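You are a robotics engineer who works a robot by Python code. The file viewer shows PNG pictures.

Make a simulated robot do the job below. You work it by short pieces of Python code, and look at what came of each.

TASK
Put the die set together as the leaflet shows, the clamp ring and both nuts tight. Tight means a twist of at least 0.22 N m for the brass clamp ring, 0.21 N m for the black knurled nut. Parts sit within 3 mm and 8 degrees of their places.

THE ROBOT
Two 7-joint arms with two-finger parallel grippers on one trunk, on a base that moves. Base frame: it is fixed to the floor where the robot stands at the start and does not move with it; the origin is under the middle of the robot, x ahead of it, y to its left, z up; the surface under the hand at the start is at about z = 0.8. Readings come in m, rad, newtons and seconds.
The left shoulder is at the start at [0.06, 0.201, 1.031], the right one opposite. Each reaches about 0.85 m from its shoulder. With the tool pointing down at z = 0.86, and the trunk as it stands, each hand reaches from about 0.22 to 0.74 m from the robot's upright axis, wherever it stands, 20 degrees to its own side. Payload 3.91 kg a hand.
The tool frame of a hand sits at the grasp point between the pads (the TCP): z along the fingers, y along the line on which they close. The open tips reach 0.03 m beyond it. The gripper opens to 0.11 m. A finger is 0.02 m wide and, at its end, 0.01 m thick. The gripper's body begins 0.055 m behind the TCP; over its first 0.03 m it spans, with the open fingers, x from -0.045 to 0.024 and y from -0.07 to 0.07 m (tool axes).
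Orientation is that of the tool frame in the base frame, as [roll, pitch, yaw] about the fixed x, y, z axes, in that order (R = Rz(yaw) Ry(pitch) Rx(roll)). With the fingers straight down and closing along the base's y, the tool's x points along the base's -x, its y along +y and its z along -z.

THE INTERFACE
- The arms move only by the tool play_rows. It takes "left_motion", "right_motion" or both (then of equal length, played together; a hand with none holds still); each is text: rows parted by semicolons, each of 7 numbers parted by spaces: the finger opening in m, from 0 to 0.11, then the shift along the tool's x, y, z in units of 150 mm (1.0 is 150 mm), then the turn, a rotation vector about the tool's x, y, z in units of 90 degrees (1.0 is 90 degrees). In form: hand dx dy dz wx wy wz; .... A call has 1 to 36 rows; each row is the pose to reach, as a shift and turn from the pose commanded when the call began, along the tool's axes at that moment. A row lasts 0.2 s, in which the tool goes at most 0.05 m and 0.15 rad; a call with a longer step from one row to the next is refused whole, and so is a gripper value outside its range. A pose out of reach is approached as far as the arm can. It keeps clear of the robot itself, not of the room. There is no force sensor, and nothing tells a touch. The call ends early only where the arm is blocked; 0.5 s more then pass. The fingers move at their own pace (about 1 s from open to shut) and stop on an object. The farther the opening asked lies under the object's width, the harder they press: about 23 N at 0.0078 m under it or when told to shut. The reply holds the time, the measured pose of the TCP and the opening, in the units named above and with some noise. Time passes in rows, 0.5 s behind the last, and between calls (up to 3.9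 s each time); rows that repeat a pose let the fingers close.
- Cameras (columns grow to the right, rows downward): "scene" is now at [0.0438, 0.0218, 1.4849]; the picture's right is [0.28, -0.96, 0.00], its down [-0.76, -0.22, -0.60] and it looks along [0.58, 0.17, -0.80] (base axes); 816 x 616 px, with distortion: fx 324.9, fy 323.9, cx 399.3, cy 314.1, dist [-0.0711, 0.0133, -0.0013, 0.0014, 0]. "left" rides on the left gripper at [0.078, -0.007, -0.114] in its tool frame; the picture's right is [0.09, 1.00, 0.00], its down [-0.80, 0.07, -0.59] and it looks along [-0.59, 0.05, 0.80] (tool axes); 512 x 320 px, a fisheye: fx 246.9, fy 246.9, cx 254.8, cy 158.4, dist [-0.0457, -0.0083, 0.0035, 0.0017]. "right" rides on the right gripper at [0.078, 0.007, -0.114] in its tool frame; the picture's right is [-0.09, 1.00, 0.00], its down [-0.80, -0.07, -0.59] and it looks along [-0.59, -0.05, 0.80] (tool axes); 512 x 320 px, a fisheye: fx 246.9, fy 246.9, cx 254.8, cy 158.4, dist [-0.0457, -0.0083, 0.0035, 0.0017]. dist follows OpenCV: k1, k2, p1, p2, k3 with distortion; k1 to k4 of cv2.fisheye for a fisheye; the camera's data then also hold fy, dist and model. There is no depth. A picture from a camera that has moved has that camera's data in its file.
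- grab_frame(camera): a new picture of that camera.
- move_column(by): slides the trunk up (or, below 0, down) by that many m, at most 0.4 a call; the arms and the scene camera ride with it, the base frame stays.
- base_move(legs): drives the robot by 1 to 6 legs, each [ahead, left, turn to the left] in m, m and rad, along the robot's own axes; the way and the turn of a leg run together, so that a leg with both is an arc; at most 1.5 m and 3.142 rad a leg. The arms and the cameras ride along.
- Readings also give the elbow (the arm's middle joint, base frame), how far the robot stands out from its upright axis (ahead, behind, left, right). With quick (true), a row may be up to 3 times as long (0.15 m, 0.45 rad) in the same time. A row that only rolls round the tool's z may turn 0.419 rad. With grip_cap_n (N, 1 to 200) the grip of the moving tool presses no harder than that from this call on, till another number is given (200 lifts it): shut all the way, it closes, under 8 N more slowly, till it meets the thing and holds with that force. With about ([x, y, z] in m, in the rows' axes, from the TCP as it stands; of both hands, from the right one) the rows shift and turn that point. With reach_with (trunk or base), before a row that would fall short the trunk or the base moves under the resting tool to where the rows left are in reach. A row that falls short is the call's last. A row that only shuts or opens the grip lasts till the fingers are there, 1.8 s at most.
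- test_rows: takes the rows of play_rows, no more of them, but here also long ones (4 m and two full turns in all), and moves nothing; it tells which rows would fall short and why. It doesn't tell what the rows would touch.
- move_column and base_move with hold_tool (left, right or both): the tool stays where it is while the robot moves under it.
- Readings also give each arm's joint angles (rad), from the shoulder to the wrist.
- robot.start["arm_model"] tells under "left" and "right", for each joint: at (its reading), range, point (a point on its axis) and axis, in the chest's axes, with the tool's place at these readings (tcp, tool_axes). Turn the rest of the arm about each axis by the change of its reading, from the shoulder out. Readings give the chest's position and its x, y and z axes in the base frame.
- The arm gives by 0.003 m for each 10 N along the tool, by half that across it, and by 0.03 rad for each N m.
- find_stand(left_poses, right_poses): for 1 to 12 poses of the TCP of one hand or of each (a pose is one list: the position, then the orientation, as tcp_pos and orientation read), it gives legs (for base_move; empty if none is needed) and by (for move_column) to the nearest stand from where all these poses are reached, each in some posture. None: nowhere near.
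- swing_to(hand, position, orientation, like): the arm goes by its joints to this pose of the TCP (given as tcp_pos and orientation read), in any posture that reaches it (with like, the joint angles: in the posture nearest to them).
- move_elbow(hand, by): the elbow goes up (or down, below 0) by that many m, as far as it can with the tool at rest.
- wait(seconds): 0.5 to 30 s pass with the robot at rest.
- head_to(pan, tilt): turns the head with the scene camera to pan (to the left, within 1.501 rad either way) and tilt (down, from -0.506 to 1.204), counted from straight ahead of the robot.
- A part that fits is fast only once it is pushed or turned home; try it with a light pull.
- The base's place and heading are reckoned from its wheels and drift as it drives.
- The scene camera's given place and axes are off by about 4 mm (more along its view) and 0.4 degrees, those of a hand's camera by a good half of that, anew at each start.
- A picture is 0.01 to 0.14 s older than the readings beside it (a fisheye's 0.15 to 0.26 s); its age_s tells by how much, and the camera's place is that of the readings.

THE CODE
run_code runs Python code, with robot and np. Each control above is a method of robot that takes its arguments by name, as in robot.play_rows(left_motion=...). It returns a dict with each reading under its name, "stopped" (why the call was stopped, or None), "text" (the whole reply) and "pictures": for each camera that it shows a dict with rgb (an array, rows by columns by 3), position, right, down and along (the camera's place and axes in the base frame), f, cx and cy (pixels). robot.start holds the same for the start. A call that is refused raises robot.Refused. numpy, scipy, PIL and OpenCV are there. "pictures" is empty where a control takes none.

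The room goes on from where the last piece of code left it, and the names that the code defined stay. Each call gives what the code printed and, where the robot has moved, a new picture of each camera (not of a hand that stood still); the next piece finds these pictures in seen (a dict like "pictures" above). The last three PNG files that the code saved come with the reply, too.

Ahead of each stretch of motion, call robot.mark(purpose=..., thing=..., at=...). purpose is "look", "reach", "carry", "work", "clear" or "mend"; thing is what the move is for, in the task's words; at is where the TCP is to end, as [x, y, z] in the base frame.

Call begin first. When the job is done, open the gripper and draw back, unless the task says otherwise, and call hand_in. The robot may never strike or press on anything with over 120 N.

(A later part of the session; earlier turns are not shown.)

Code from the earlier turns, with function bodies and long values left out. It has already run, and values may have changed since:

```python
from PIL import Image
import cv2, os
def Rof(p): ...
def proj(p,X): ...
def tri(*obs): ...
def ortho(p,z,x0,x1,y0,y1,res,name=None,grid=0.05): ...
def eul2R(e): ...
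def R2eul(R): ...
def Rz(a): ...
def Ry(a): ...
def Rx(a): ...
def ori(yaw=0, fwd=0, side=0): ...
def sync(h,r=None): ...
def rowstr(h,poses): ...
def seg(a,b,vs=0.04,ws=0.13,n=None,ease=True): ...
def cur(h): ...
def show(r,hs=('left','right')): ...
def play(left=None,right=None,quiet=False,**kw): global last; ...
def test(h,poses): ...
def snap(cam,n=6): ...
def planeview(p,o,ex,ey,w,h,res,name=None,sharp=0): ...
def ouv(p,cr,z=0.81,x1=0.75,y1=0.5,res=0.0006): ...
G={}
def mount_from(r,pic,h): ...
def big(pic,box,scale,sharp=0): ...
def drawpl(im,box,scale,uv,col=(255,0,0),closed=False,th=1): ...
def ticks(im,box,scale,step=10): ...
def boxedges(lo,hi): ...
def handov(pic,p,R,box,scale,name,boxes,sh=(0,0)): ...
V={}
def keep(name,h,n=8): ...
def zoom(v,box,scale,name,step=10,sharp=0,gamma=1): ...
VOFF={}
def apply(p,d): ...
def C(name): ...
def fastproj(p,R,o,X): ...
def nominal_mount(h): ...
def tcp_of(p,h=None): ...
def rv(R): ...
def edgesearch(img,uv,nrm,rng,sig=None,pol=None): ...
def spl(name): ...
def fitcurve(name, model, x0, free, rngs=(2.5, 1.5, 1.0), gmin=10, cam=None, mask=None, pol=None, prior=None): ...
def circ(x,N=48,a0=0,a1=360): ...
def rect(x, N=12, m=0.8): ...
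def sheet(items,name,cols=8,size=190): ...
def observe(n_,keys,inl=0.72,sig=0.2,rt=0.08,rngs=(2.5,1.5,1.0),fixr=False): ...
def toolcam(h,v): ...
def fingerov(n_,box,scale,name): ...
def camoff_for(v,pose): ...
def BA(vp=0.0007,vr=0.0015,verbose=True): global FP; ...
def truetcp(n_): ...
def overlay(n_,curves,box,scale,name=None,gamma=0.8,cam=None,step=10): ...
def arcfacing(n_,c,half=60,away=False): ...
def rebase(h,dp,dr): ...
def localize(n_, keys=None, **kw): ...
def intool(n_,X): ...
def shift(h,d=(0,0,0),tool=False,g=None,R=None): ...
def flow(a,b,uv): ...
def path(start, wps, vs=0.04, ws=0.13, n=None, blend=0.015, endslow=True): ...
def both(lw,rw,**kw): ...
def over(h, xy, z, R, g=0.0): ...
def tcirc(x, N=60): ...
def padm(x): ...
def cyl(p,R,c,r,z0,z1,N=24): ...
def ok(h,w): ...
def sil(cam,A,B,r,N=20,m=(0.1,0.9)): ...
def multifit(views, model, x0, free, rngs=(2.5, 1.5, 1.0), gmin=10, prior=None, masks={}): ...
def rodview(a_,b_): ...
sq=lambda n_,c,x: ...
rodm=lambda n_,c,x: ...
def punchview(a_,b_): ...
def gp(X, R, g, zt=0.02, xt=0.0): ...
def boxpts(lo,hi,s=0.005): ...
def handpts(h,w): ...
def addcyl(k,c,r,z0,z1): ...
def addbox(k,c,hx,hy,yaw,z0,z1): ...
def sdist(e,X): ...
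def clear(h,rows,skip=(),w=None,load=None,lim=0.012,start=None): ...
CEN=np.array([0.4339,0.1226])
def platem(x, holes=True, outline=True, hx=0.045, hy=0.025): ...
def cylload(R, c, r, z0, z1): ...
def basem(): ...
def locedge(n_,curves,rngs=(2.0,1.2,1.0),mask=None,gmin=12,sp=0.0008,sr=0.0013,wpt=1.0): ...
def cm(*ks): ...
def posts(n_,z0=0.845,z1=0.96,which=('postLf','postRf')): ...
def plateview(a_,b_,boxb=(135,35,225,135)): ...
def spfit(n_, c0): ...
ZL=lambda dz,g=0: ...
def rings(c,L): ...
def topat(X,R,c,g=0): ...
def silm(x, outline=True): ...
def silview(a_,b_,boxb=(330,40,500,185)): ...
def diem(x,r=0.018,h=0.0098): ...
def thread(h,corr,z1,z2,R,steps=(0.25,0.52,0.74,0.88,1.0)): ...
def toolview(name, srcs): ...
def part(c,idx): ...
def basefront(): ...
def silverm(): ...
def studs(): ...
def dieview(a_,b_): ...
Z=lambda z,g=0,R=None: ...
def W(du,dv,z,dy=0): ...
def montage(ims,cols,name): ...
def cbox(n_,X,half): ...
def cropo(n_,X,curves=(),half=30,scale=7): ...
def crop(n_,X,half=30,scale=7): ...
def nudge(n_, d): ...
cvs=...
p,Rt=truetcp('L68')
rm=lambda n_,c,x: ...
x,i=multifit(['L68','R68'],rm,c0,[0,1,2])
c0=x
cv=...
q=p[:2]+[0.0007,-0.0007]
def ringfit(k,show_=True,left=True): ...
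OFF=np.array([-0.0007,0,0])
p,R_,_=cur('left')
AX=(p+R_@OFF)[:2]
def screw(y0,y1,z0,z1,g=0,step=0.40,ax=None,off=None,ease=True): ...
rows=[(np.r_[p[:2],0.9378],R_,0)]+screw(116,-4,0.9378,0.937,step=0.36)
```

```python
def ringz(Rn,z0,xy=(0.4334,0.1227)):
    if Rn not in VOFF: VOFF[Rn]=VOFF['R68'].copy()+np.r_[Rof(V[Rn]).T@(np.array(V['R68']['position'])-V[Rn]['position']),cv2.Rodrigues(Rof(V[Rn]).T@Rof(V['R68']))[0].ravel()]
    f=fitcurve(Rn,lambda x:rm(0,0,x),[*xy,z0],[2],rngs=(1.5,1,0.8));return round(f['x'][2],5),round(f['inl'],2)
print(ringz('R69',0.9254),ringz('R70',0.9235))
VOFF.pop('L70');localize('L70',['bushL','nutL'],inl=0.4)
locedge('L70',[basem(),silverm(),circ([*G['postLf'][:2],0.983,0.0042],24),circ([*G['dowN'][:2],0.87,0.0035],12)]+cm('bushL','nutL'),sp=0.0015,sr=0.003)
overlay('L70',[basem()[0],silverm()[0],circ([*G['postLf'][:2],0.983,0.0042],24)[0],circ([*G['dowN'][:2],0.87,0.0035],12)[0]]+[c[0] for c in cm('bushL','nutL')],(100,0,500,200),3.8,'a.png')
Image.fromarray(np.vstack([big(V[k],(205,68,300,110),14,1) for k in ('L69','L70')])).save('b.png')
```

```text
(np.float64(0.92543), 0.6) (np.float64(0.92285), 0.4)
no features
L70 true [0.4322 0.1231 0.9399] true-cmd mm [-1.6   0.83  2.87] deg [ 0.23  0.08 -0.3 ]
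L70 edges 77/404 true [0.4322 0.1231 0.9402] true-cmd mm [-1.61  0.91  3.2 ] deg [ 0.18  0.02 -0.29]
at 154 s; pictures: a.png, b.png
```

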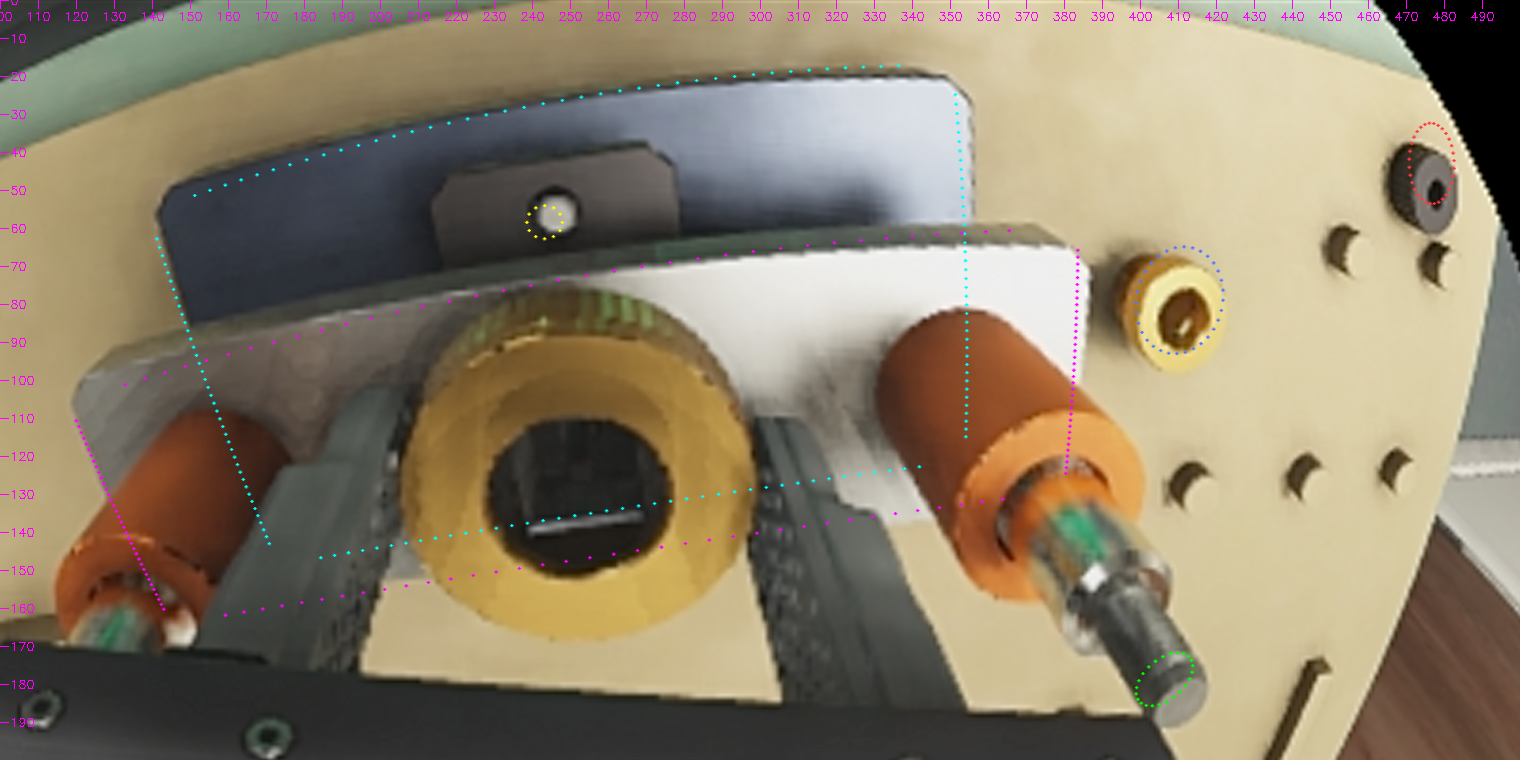

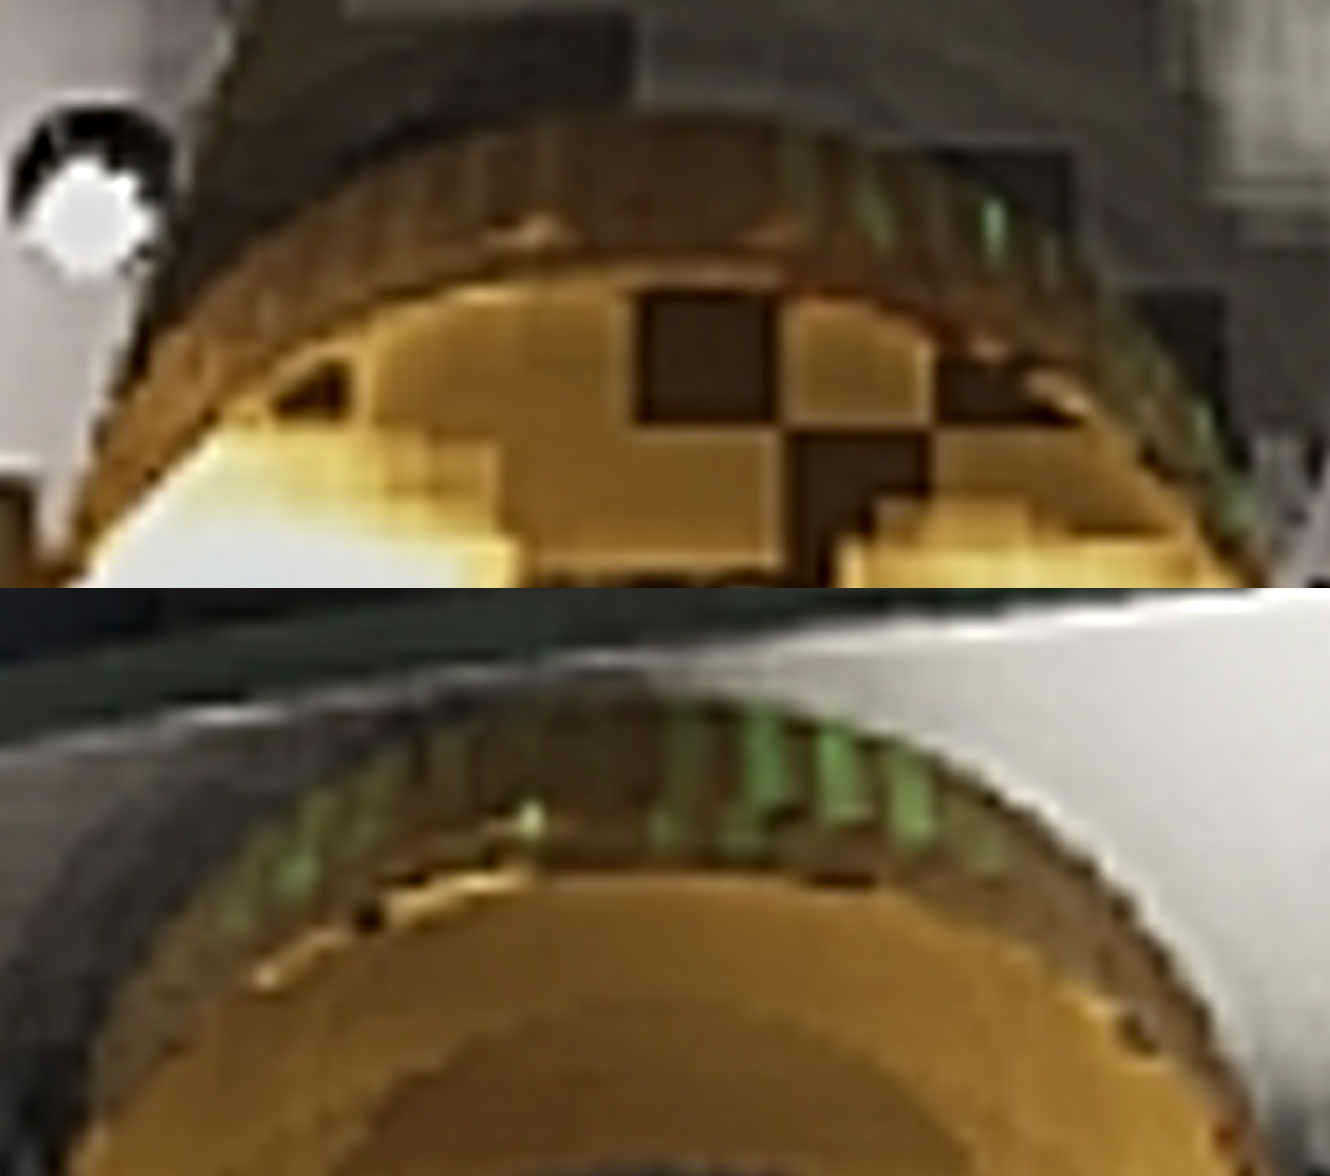

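```python
r=robot.grab_frame(camera='left');pic=r['pictures']['left']
print({k:v for k,v in r.items() if k in('time','left_tcp_pos','left_orientation','left_joint angles','left_gripper_width')},pic.get('age_s'))
keep('L70b','left')
def loc2(n_,cvs,yaws=(0,),**kw):
    best=None
    for dy in yaws:
        v=V[n_];mu=camoff_for(v,v['tcp'])/2
        R0_=Rof(v);o=np.array(v['position']);t=v['tcp'][0];Q=Rz(dy)
        VOFF[n_]=mu+np.r_[R0_.T@(t+Q@(o-t)-o),cv2.Rodrigues(R0_.T@Q@R0_)[0].ravel()]
        locedge(n_,cvs,**kw)
cvs=[basem(),silverm(),circ([*G['postLf'][:2],0.983,0.0042],24),circ([*G['dowN'][:2],0.87,0.0035],12)]+cm('bushL','nutL')
loc2('L70',cvs,(1.7,),sp=0.003,sr=0.03)
loc2('L70b',cvs,(0,1.7),sp=0.003,sr=0.03)
overlay('L70b',[c[0] for c in cvs],(100,0,500,200),3.8,'a.png')
```

```text
{} 0.184
L70 edges 161/404 true [0.4332 0.1231 0.9384] true-cmd mm [-0.55  0.92  1.36] deg [-0.06  0.65  1.67]
L70b edges 79/404 true [0.4321 0.1231 0.9403] true-cmd mm [-1.63  0.9   3.32] deg [ 0.16 -0.03 -0.26]
L70b edges 165/404 true [0.4332 0.1231 0.9384] true-cmd mm [-0.6   0.91  1.37] deg [-0.05  0.62  1.68]
at 154 s; pictures: a.png
```

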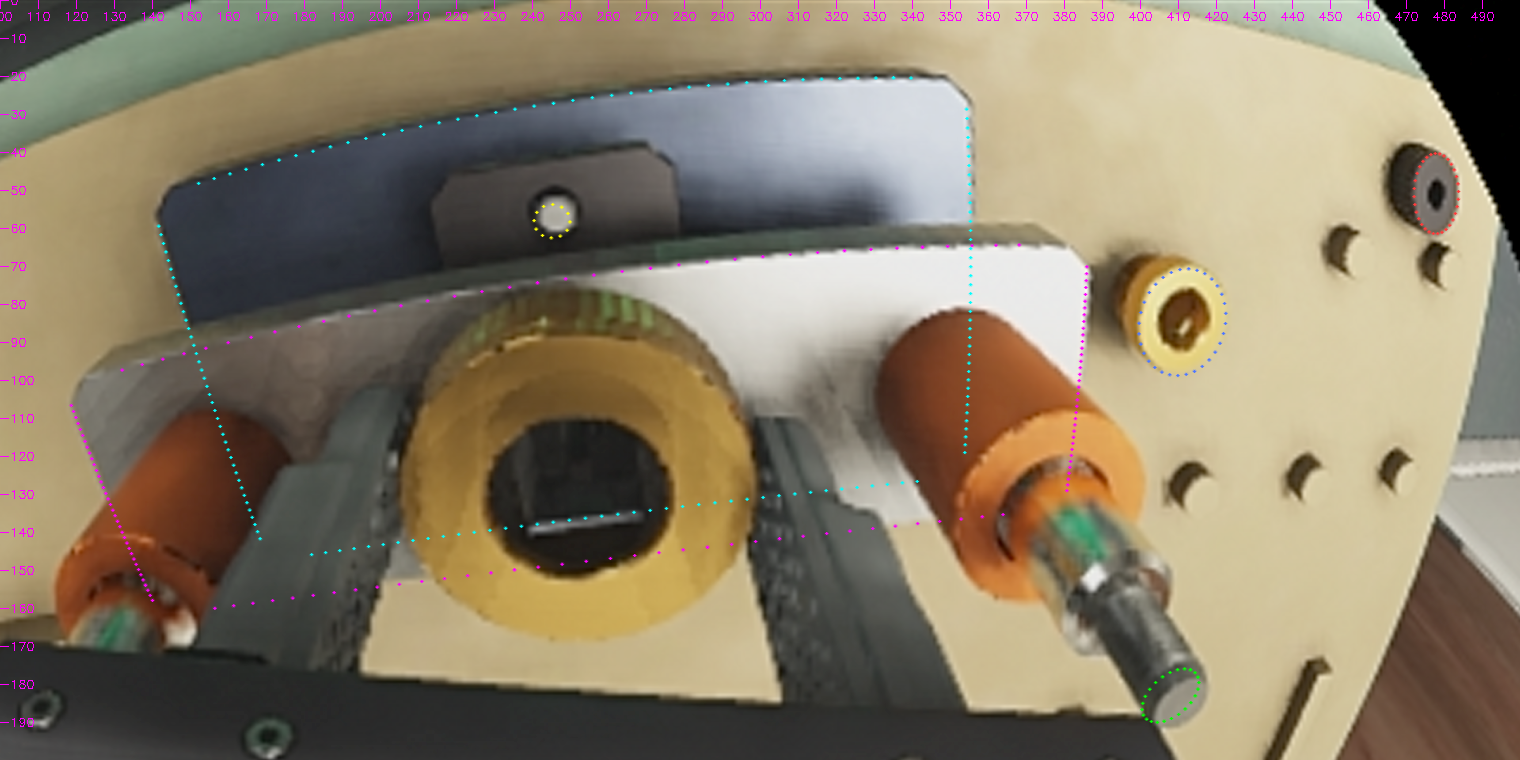

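```python
def screw(y0,y1,z0,z1,g=0,step=0.40,ax=None,off=None,tail=True):
    ax=AX if ax is None else ax; off=OFF if off is None else off
    need=abs(np.radians(y1-y0))/step
    if tail and need>1.2:
        n=int(np.ceil(need+1.3));w=np.ones(n);w[0]=0.6;w[-1]=0.1
        if n>3: w[-2]=0.6
        while w.sum()<need: w=np.r_[w[0],1,w[1:]]
    else: w=np.ones(int(np.ceil(need)))
    s=np.cumsum(w)/w.sum();o=[]
    for t in s:
        R=ori(y0+(y1-y0)*t);o.append((np.r_[ax-(R@off)[:2],z0+(z1-z0)*t],R,g))
    return o
r=play(left=screw(-4,-84,0.937,0.9358))
keep('L71','left');keep('R71','right');print(ringz('R71',0.922))
def rshow(Rn,z,file='b.png'):
    c0=[0.4334,0.1227,z]
    cv=[circ([*c0,0.0283])[0],circ([*c0,0.0146])[0],circ([c0[0],c0[1],c0[2]-0.022,0.0285])[0],basem()[0],silverm()[0],circ([*G['postRf'][:2],0.983,0.0042],24)[0]]
    return overlay(Rn,cv,(375,25,505,160),8,file,step=5)
rshow('R71',ringz('R71',0.922)[0]);
```

```text
left t=155.6 pos [0.4336 0.1243 0.9381] err mm [-0.8  1.4  2.3] rot err deg [ 0.19 -0.19 -0.09] w 0.0564 q [ 0.31  0.65  0.82  1.83 -0.86  1.18 -0.55]
(np.float64(0.92246), 0.71)
at 156 s; pictures: scene, left, b.png
```

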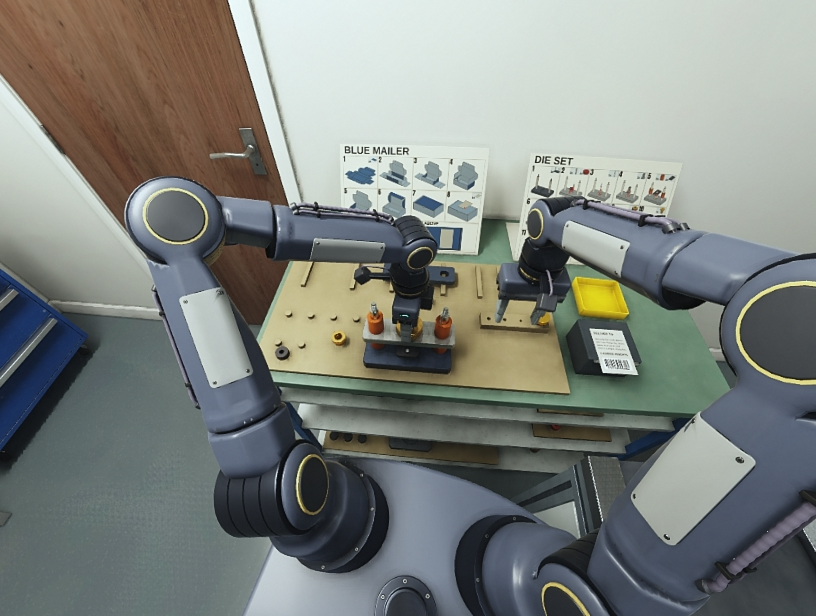

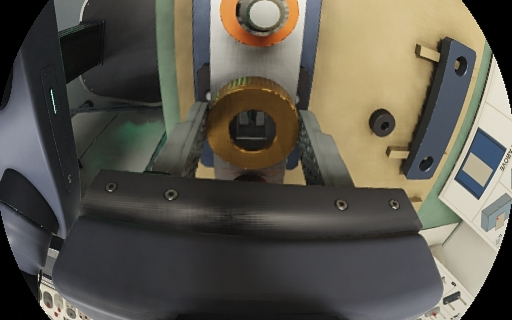

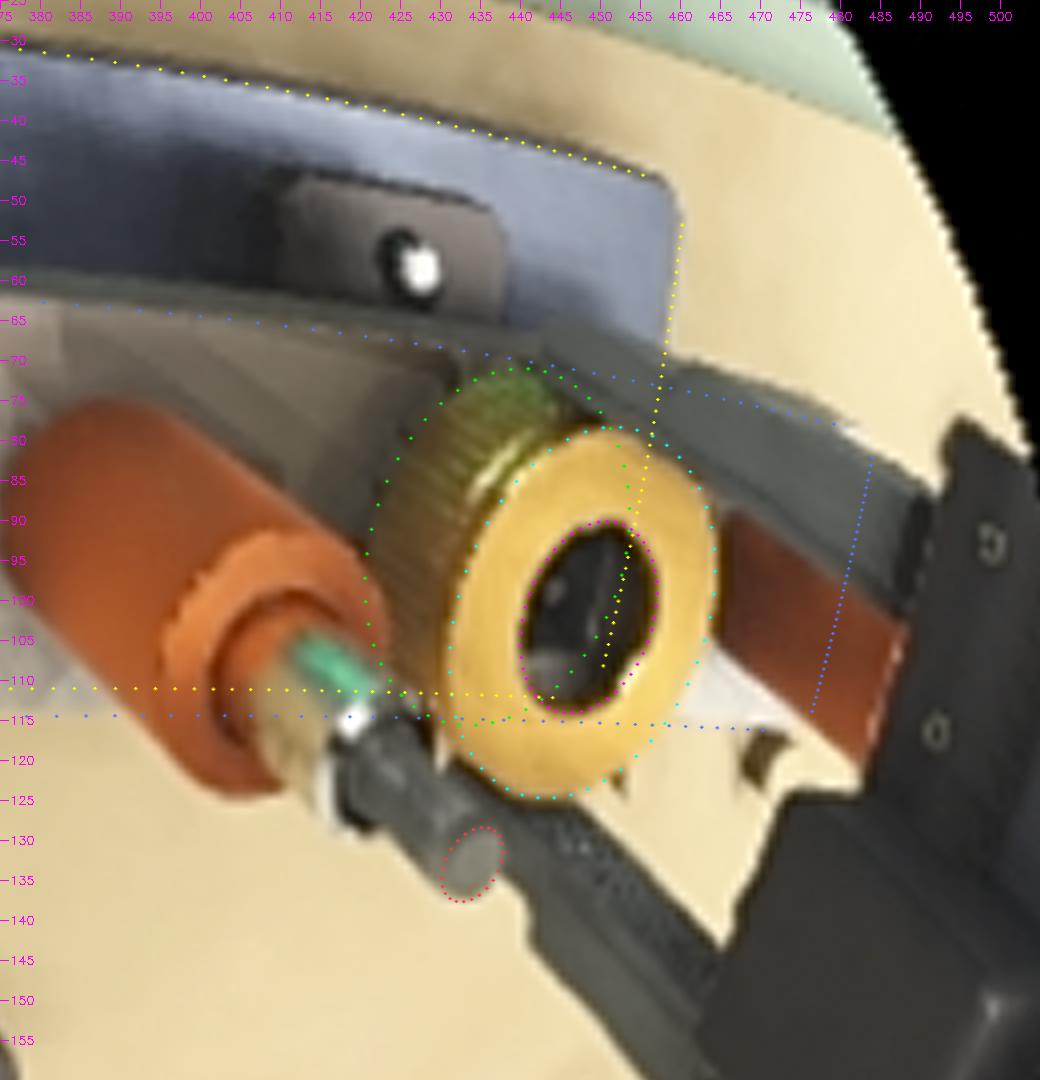

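```python
rows=screw(-84,-228,0.9358,0.935)
clear('left',rows,w=0.057,skip=('boss','die','rod','lpunch'))
test('left',rows)
print([np.round(p+R@np.array([0.078,0,-0.114]),3).tolist() for p,R,g in rows[-2:]])
```

```text
left clearances: {('silver', 'finger'): (np.float64(8.5), [0.435, 0.122, 0.935]), ('postLs', 'body'): (np.float64(9.4), [0.435, 0.123, 0.935]), ('postRs', 'body'): (np.float64(8.6), [0.435, 0.122, 0.935]), ('spL2', 'finger'): (np.float64(8.6), [0.435, 0.122, 0.935]), ('spR2', 'finger'): (np.float64(7.5), [0.435, 0.122, 0.935])}
every row is in reach
[[0.489, 0.066, 1.049], [0.487, 0.064, 1.049]]
at 156 s; pictures: scene
```

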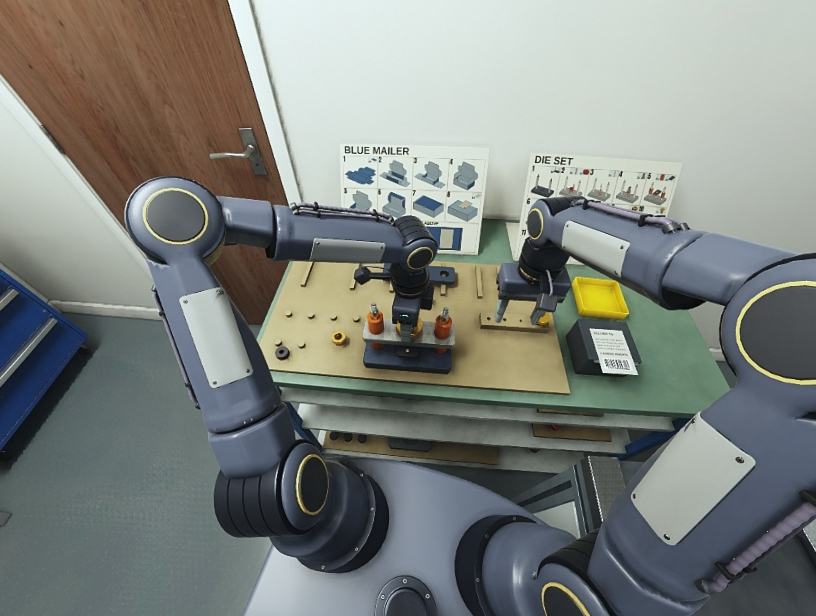

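```python
r=play(left=rows)
keep('L72','left');keep('R72','right');z=ringz('R72',0.9218);print(z);rshow('R72',z[0]);print({k:v for k,v in r.items() if 'allow' in k})
```

```text
left t=157.4 pos [0.4346 0.1208 0.9382] err mm [-0.3 -0.8  3.2] rot err deg [-0.23 -0.09 -0.24] w 0.0564 q [ 0.52  0.91  1.23  1.83 -1.13  1.45 -2.89]
(np.float64(0.92166), 0.51)
{"left joints allow a turn about the tool's z of": [0.175, -6.283]}
at 157 s; pictures: scene, left, b.png
```

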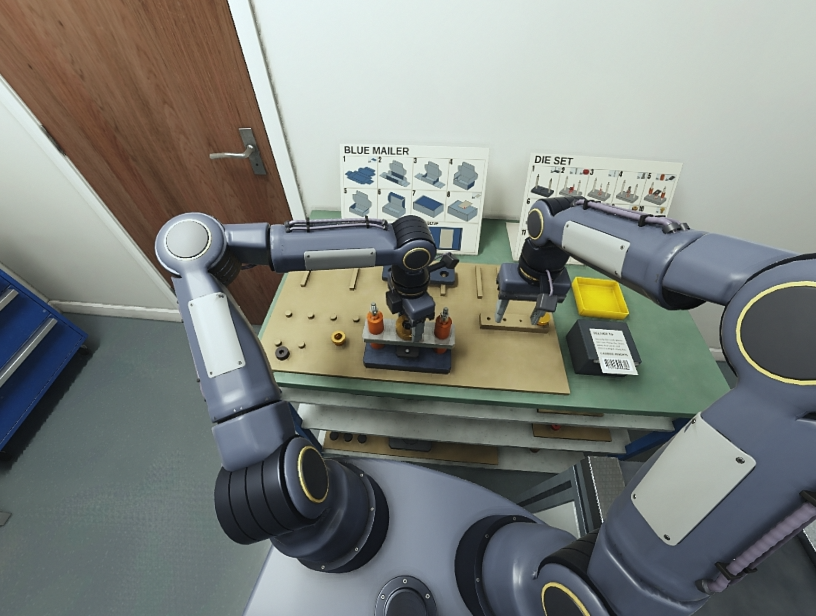

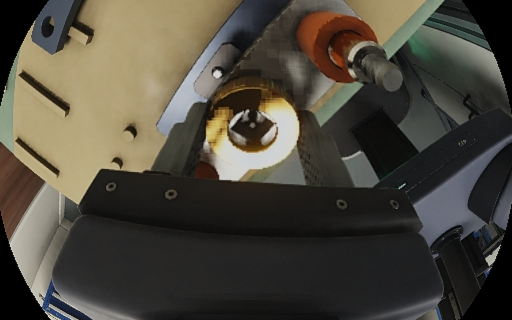

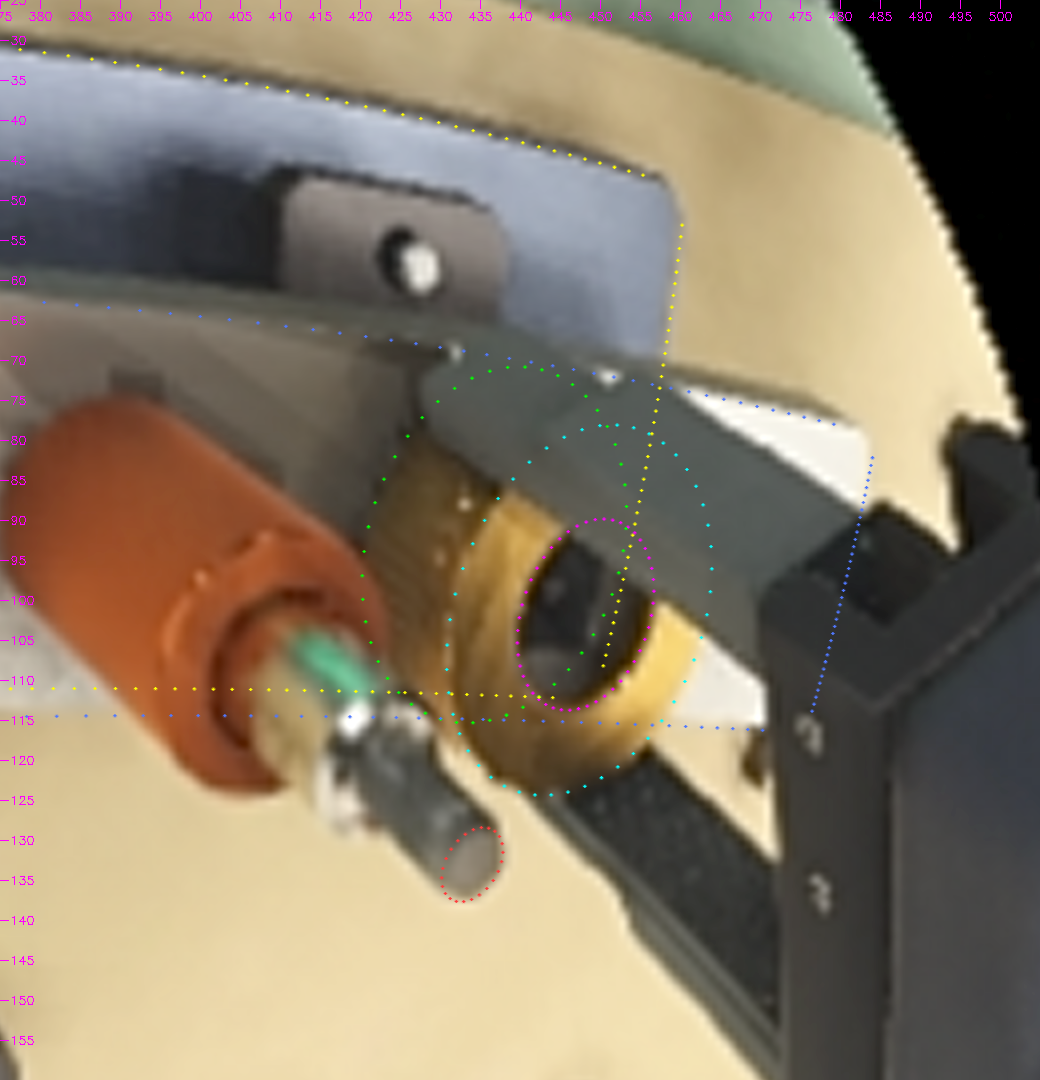

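```python
p,R_,_=cur('left');p1=np.r_[p[:2],0.9362]
back=screw(-228,118,0.9362,0.9362,g=0.064,off=np.zeros(3),ax=AX+[-0.0003,0])
clear('left',back,skip=('boss','die','rod','lpunch'),start=(p1,R_,0.064))
r=play(left=[(p,R_,0.064)]+back)
keep('L73','left');keep('R73','right');z=ringz('R73',0.9218);print(z);rshow('R73',z[0]);
toolview('T',['L73']);f=fitcurve('T',lambda x:rm(0,0,x),[0.0007,0,-0.015],[0,1,2]);print('ring in tool',f['x']*[-1,1,-1],f['inl'])
```

```text
left clearances: {('silver', 'finger'): (np.float64(9.7), [0.435, 0.122, 0.936]), ('spL2', 'finger'): (np.float64(5.3), [0.434, 0.122, 0.936]), ('spR2', 'finger'): (np.float64(4.3), [0.434, 0.122, 0.936]), ('postLs', 'body'): (np.float64(10.2), [0.434, 0.122, 0.936]), ('postRs', 'body'): (np.float64(9.6), [0.434, 0.122, 0.936])}
left t=162.0 pos [0.4347 0.1218 0.9371] err mm [ 0.5 -0.4  0.9] rot err deg [-0.2   0.13 -0.11] w 0.0642 q [-0.21  0.51  0.11  1.83 -0.47  0.97  2.67]
(np.float64(0.92244), 0.71)
ring in tool [ 0.0016 -0.0004  0.0114] 0.5
at 162 s; pictures: scene, left, b.png
```

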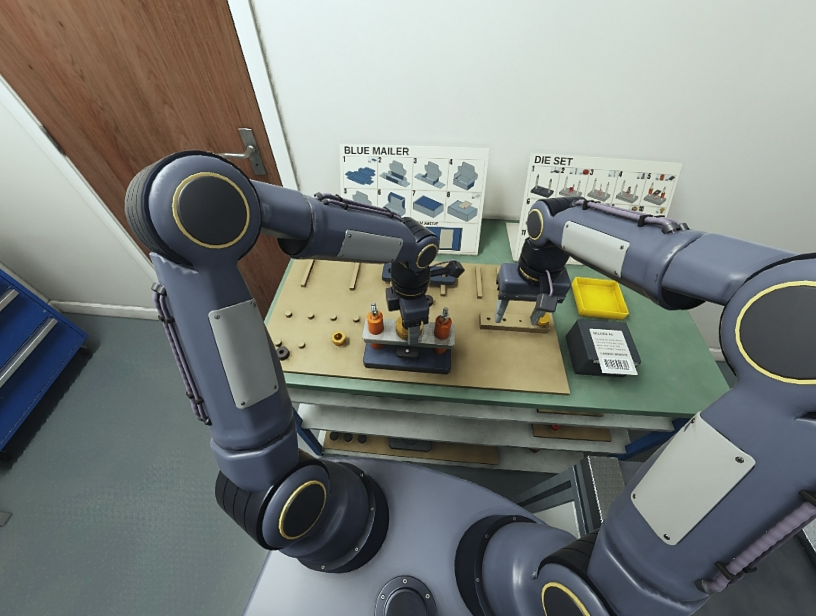

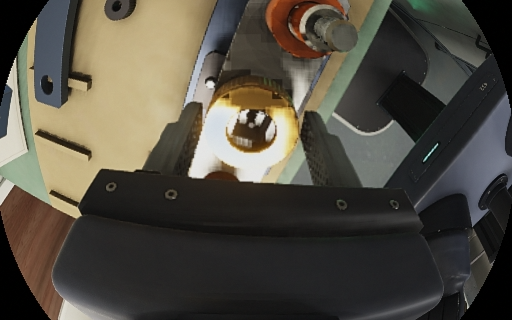

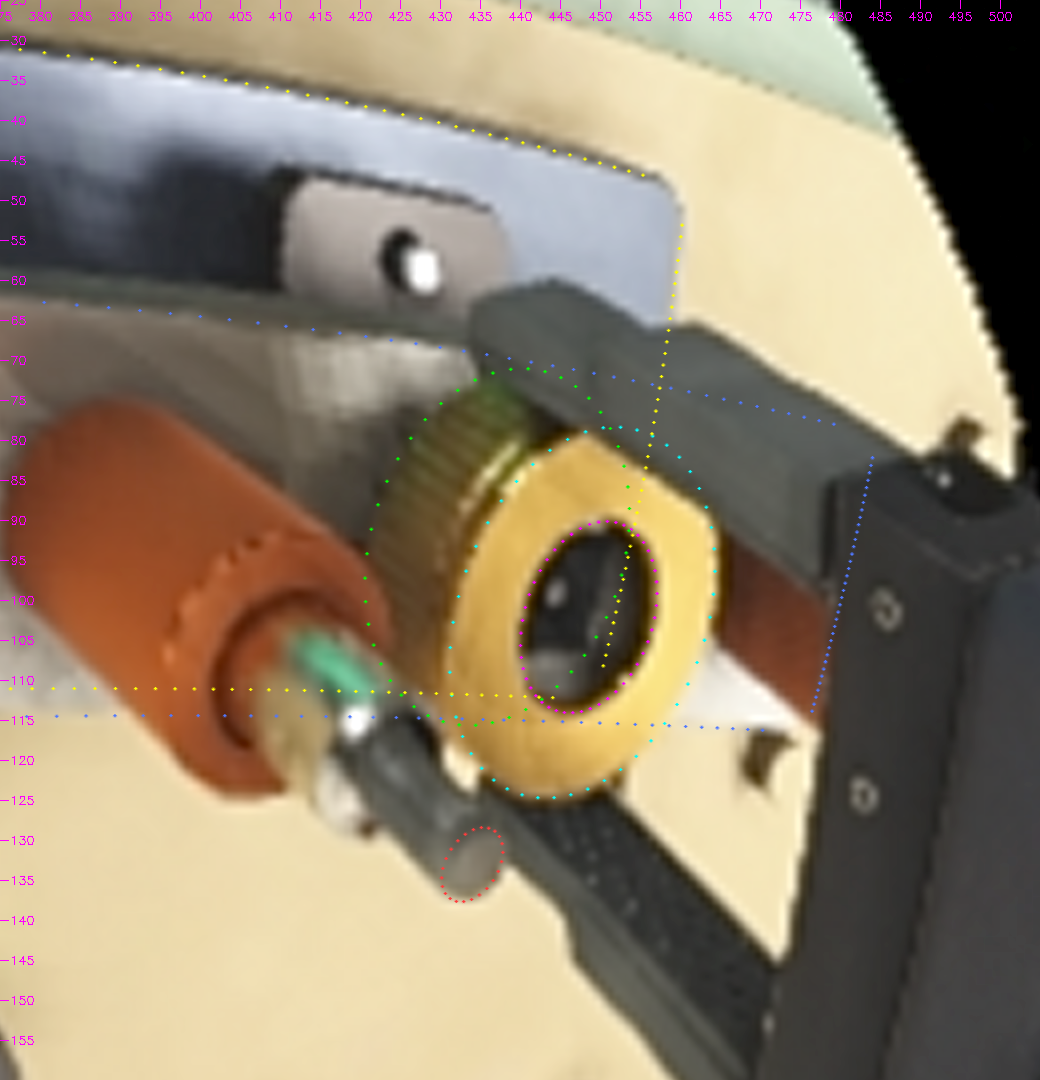

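```python
tp=lambda: circ([*G['topR'][:2],0.8375,0.0125],24)
def cvall(): return [basem(),silverm(),circ([*G['postLf'][:2],0.983,0.0042],24),circ([*G['postRf'][:2],0.983,0.0042],24),circ([*G['dowN'][:2],0.87,0.0035],12),circ([*G['dowF'][:2],0.87,0.0035],12),tp()]+cm('bushL','nutL','nutR')
def bestloc(n_,cvs,yaws=(-0.6,0,0.6,1.2),dzs=(-0.0015,0),sp=0.002,sr=0.012):
    import io,contextlib
    best=None;v=V[n_];R0_=Rof(v);o=np.array(v['position']);t=v['tcp'][0]
    for dy in yaws:
      for d in [(0,0,dz) for dz in dzs]+[(0.0015,0,0),(-0.0015,0,0),(0,0.0015,0),(0,-0.0015,0)]:
        Q=Rz(dy);VOFF[n_]=camoff_for(v,v['tcp'])/2+np.r_[R0_.T@(t+d+Q@(o-t)-o),cv2.Rodrigues(R0_.T@Q@R0_)[0].ravel()]
        b=io.StringIO()
        with contextlib.redirect_stdout(b): locedge(n_,cvs,sp=sp,sr=sr)
        s=b.getvalue();k=int(s.split('edges ')[1].split('/')[0])
        if best is None or k>best[0]: best=(k,VOFF[n_].copy(),s)
    VOFF[n_]=best[1];print(best[2],end='')
ims=[]
for k in (69,70,71,72,73):
    Ln,Rn='L%d'%k,'R%d'%k
    bestloc(Ln,cvall(),yaws=(0,0.6) if k!=70 else (1.7,))
    x,i=multifit([Ln,Rn],rm,[0.4334,0.1227,0.9254 if k==69 else 0.9225],[0,1,2]);print('   ring',np.round(x,5),i,intool(Ln,x))
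    ims.append(overlay(Ln,[circ([*x,0.0283])[0],circ([*x,0.0146])[0],circ([x[0],x[1],x[2]-0.005,0.0146])[0],rect([*CEN,0.9146,0.0098,0.0098,np.radians(12)])[0],silverm()[0]],(200,60,305,175),5))
montage(ims,3,'a.png')
```

```text
L69 edges 96/496 true [0.4351 0.1219 0.9417] true-cmd mm [0.3  0.32 1.72] deg [-0.05  0.62 -0.3 ]
   ring [0.4334 0.1234 0.9249] {'L69': 0.37, 'R69': 0.57} [-0.0021  0.0006  0.0168]
L70 edges 180/496 true [0.4337 0.1227 0.9382] true-cmd mm [-0.11  0.44  1.18] deg [0.21 0.06 1.9 ]
   ring [0.4336 0.1228 0.9233] {'L70': 0.44, 'R70': 0.33} [0.     0.0001 0.0149]
L71 edges 92/496 true [0.4346 0.1241 0.939 ] true-cmd mm [0.2  1.25 3.22] deg [0.02 0.15 1.73]
   ring [0.4341 0.1225 0.9224] {'L71': 0.26, 'R71': 0.64} [-0.0015 -0.0006  0.0166]
L72 edges 71/496 true [0.4347 0.1217 0.9381] true-cmd mm [-0.22  0.09  3.1 ] deg [ 0.23 -0.03  0.44]
   ring [0.4332 0.1224 0.922 ] {'L72': 0.33, 'R72': 0.56} [-0.0015  0.0007  0.0161]
L73 edges 99/496 true [0.4332 0.1219 0.9357] true-cmd mm [-0.96 -0.28 -0.45] deg [-0.31  0.34 -0.78]
   ring [0.4336 0.122  0.9228] {'L73': 0.44, 'R73': 0.66} [ 0.0001 -0.0005  0.0129]
at 162 s; pictures: a.png
```

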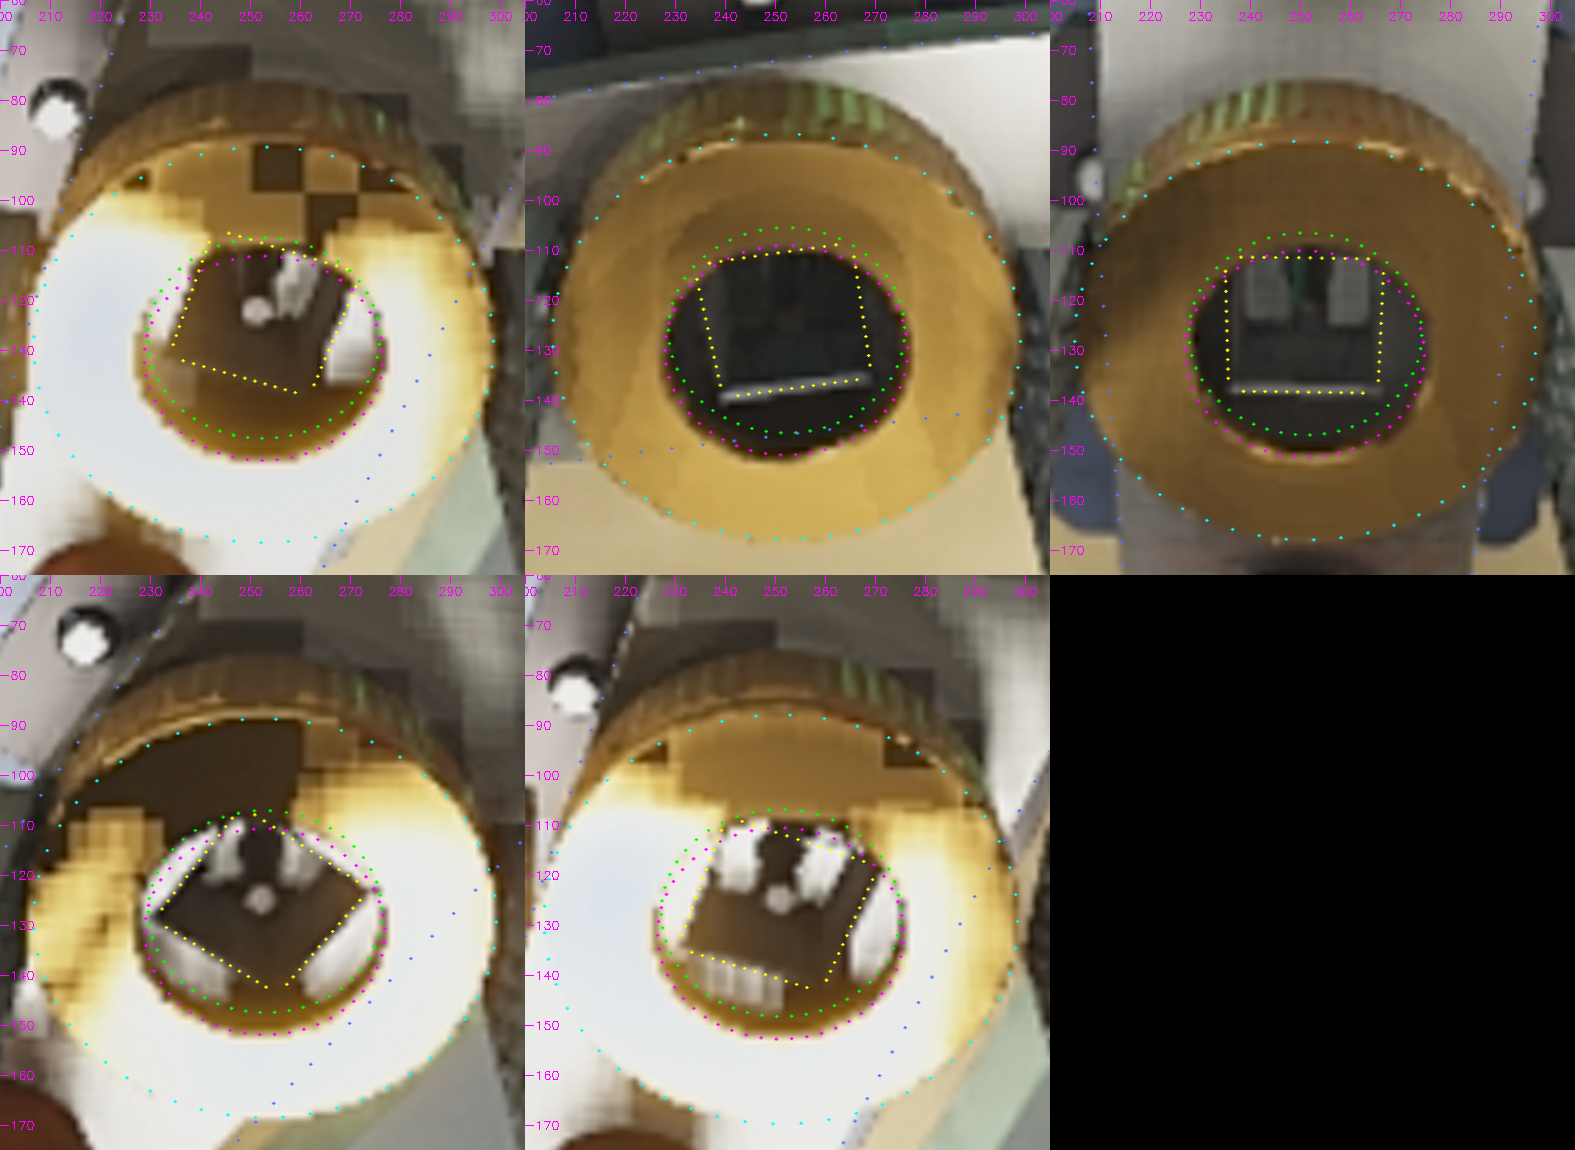

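```python
p,R_,_=cur('left');AX2=np.array([0.4342,0.1221]);O0=np.zeros(3)
r=play(left=[(p,R_,0)]+screw(118,-79,0.9358,0.934,ax=AX2,off=O0))
keep('L74','left');keep('R74','right');z=ringz('R74',0.9218);print(z);rshow('R74',z[0]);
Image.fromarray(np.hstack([big(V[k],(200,60,305,175),7,0.5) for k in ('L71','L74')])).save('a.png')
```

```text
left t=165.2 pos [0.4344 0.1251 0.9365] err mm [0.2 3.  2.5] rot err deg [ 0.1  -0.19 -0.22] w 0.0567 q [ 0.3   0.65  0.81  1.84 -0.87  1.18 -0.46]
(np.float64(0.92104), 0.73)
at 165 s; pictures: scene, left, b.png, a.png
```

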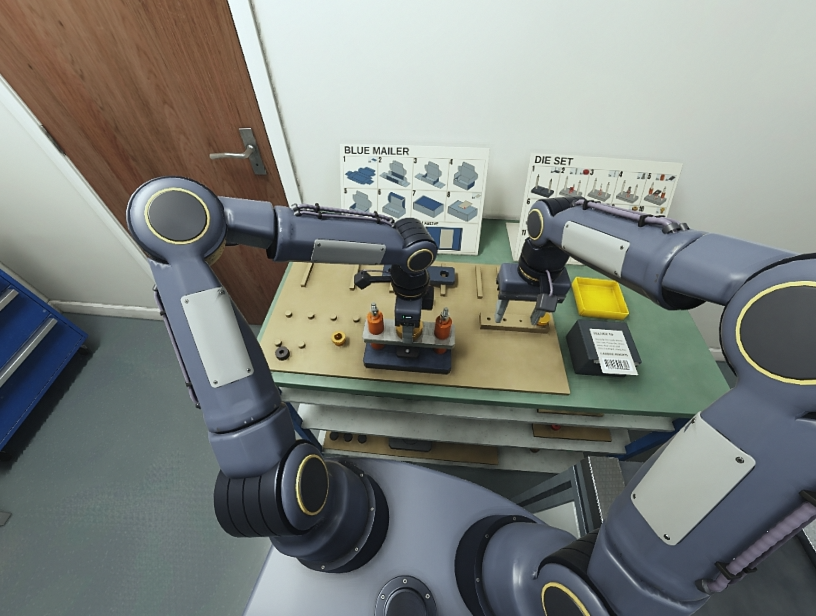

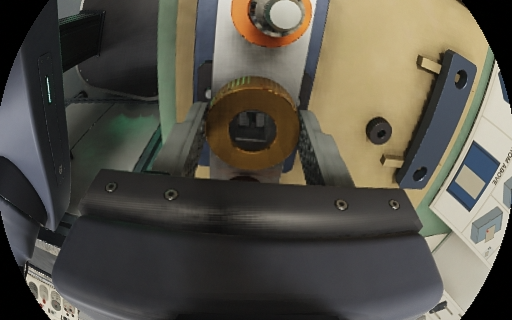

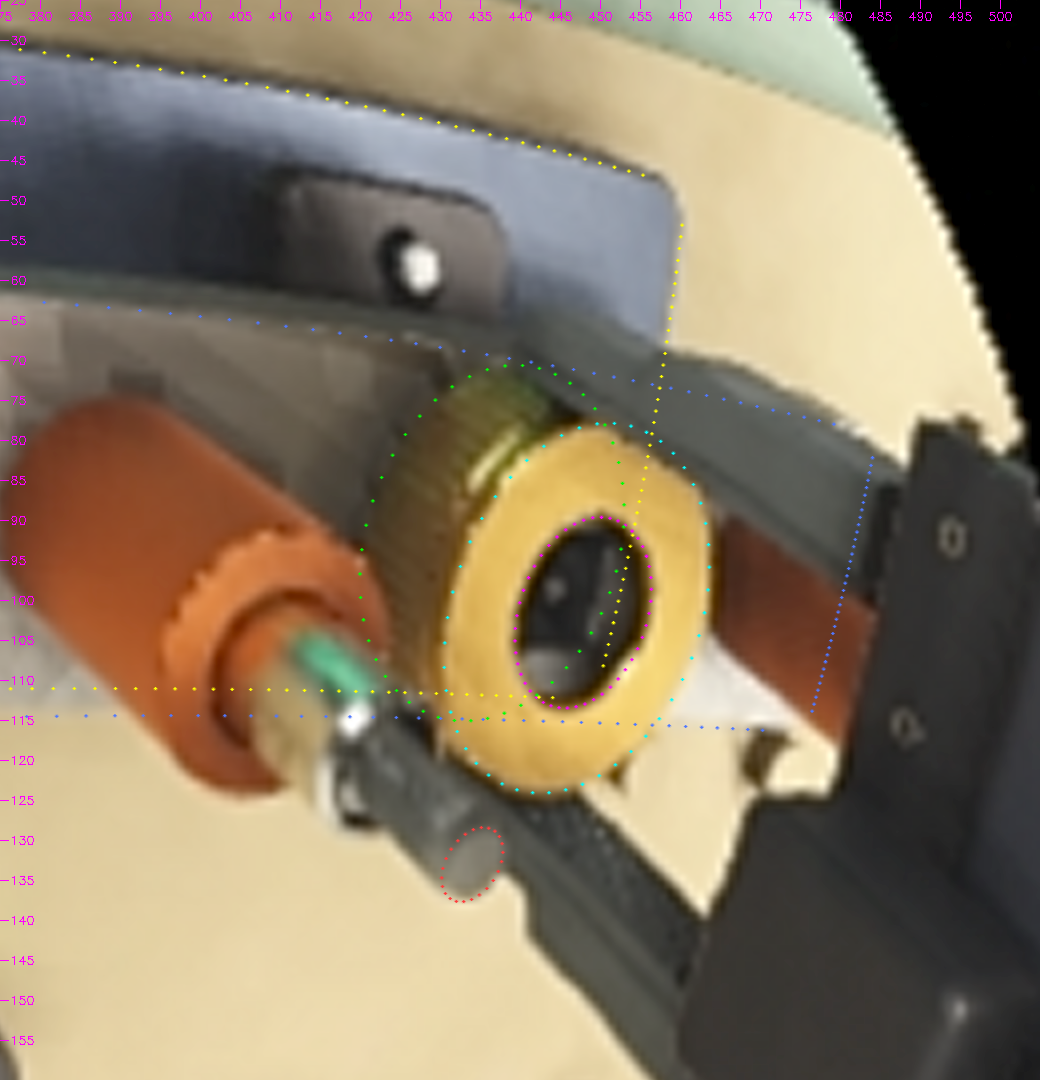

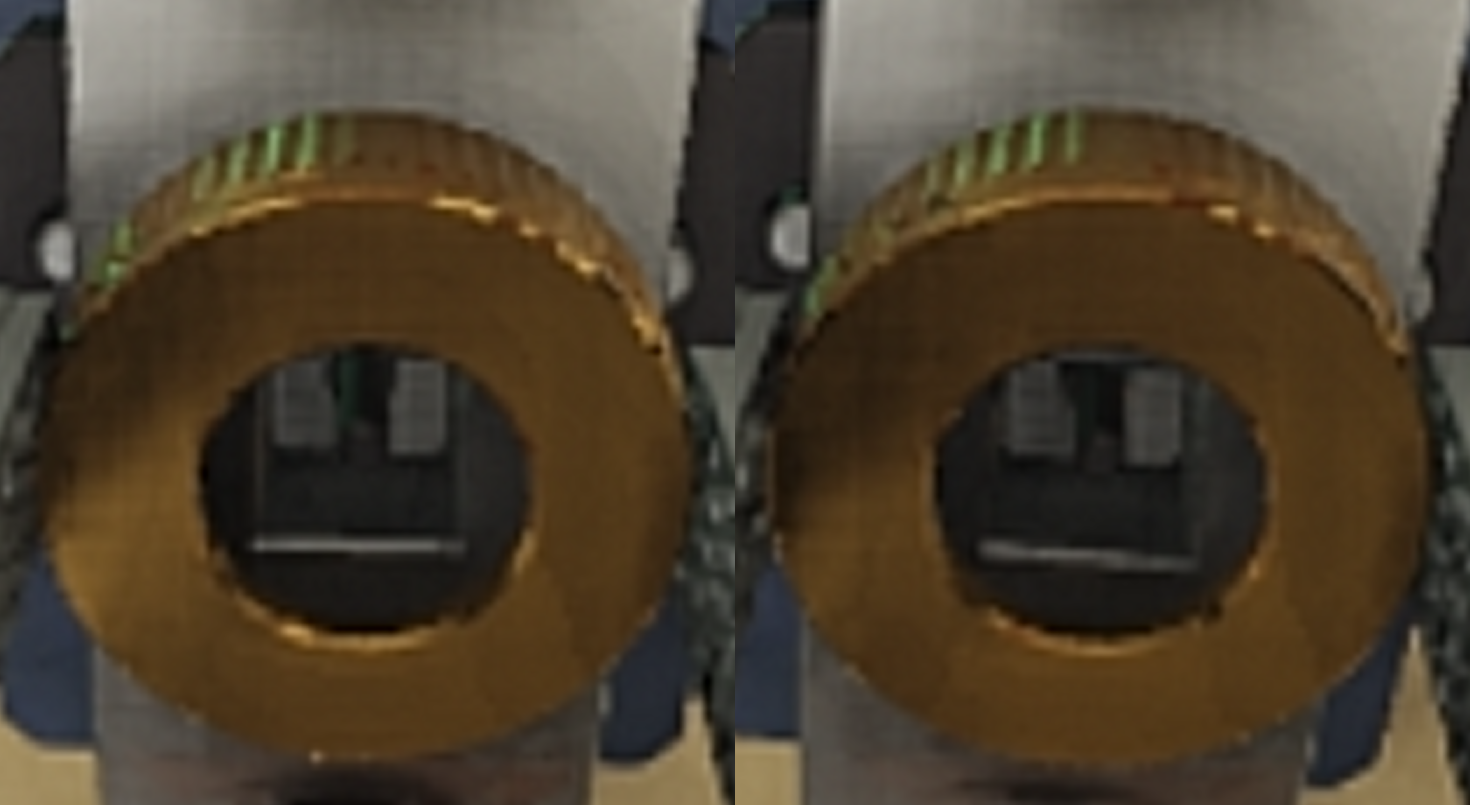

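```python
r=play(left=screw(-79,-228,0.9342,0.9342,ax=AX2+[0,0.0004],off=O0))
keep('L75','left');keep('R75','right');z=ringz('R75',0.9205);print(z);rshow('R75',z[0]);
Image.fromarray(np.hstack([big(V[k],(200,60,305,175),7,0.5) for k in ('L72','L75')])).save('a.png')
```

```text
left t=167.2 pos [0.4343 0.1218 0.9349] err mm [ 0.1 -0.7  0.7] rot err deg [-0.19 -0.22 -0.24] w 0.0566 q [ 0.52  0.91  1.22  1.83 -1.13  1.44 -2.88]
(np.float64(0.92042), 0.5)
at 167 s; pictures: scene, left, b.png, a.png
```

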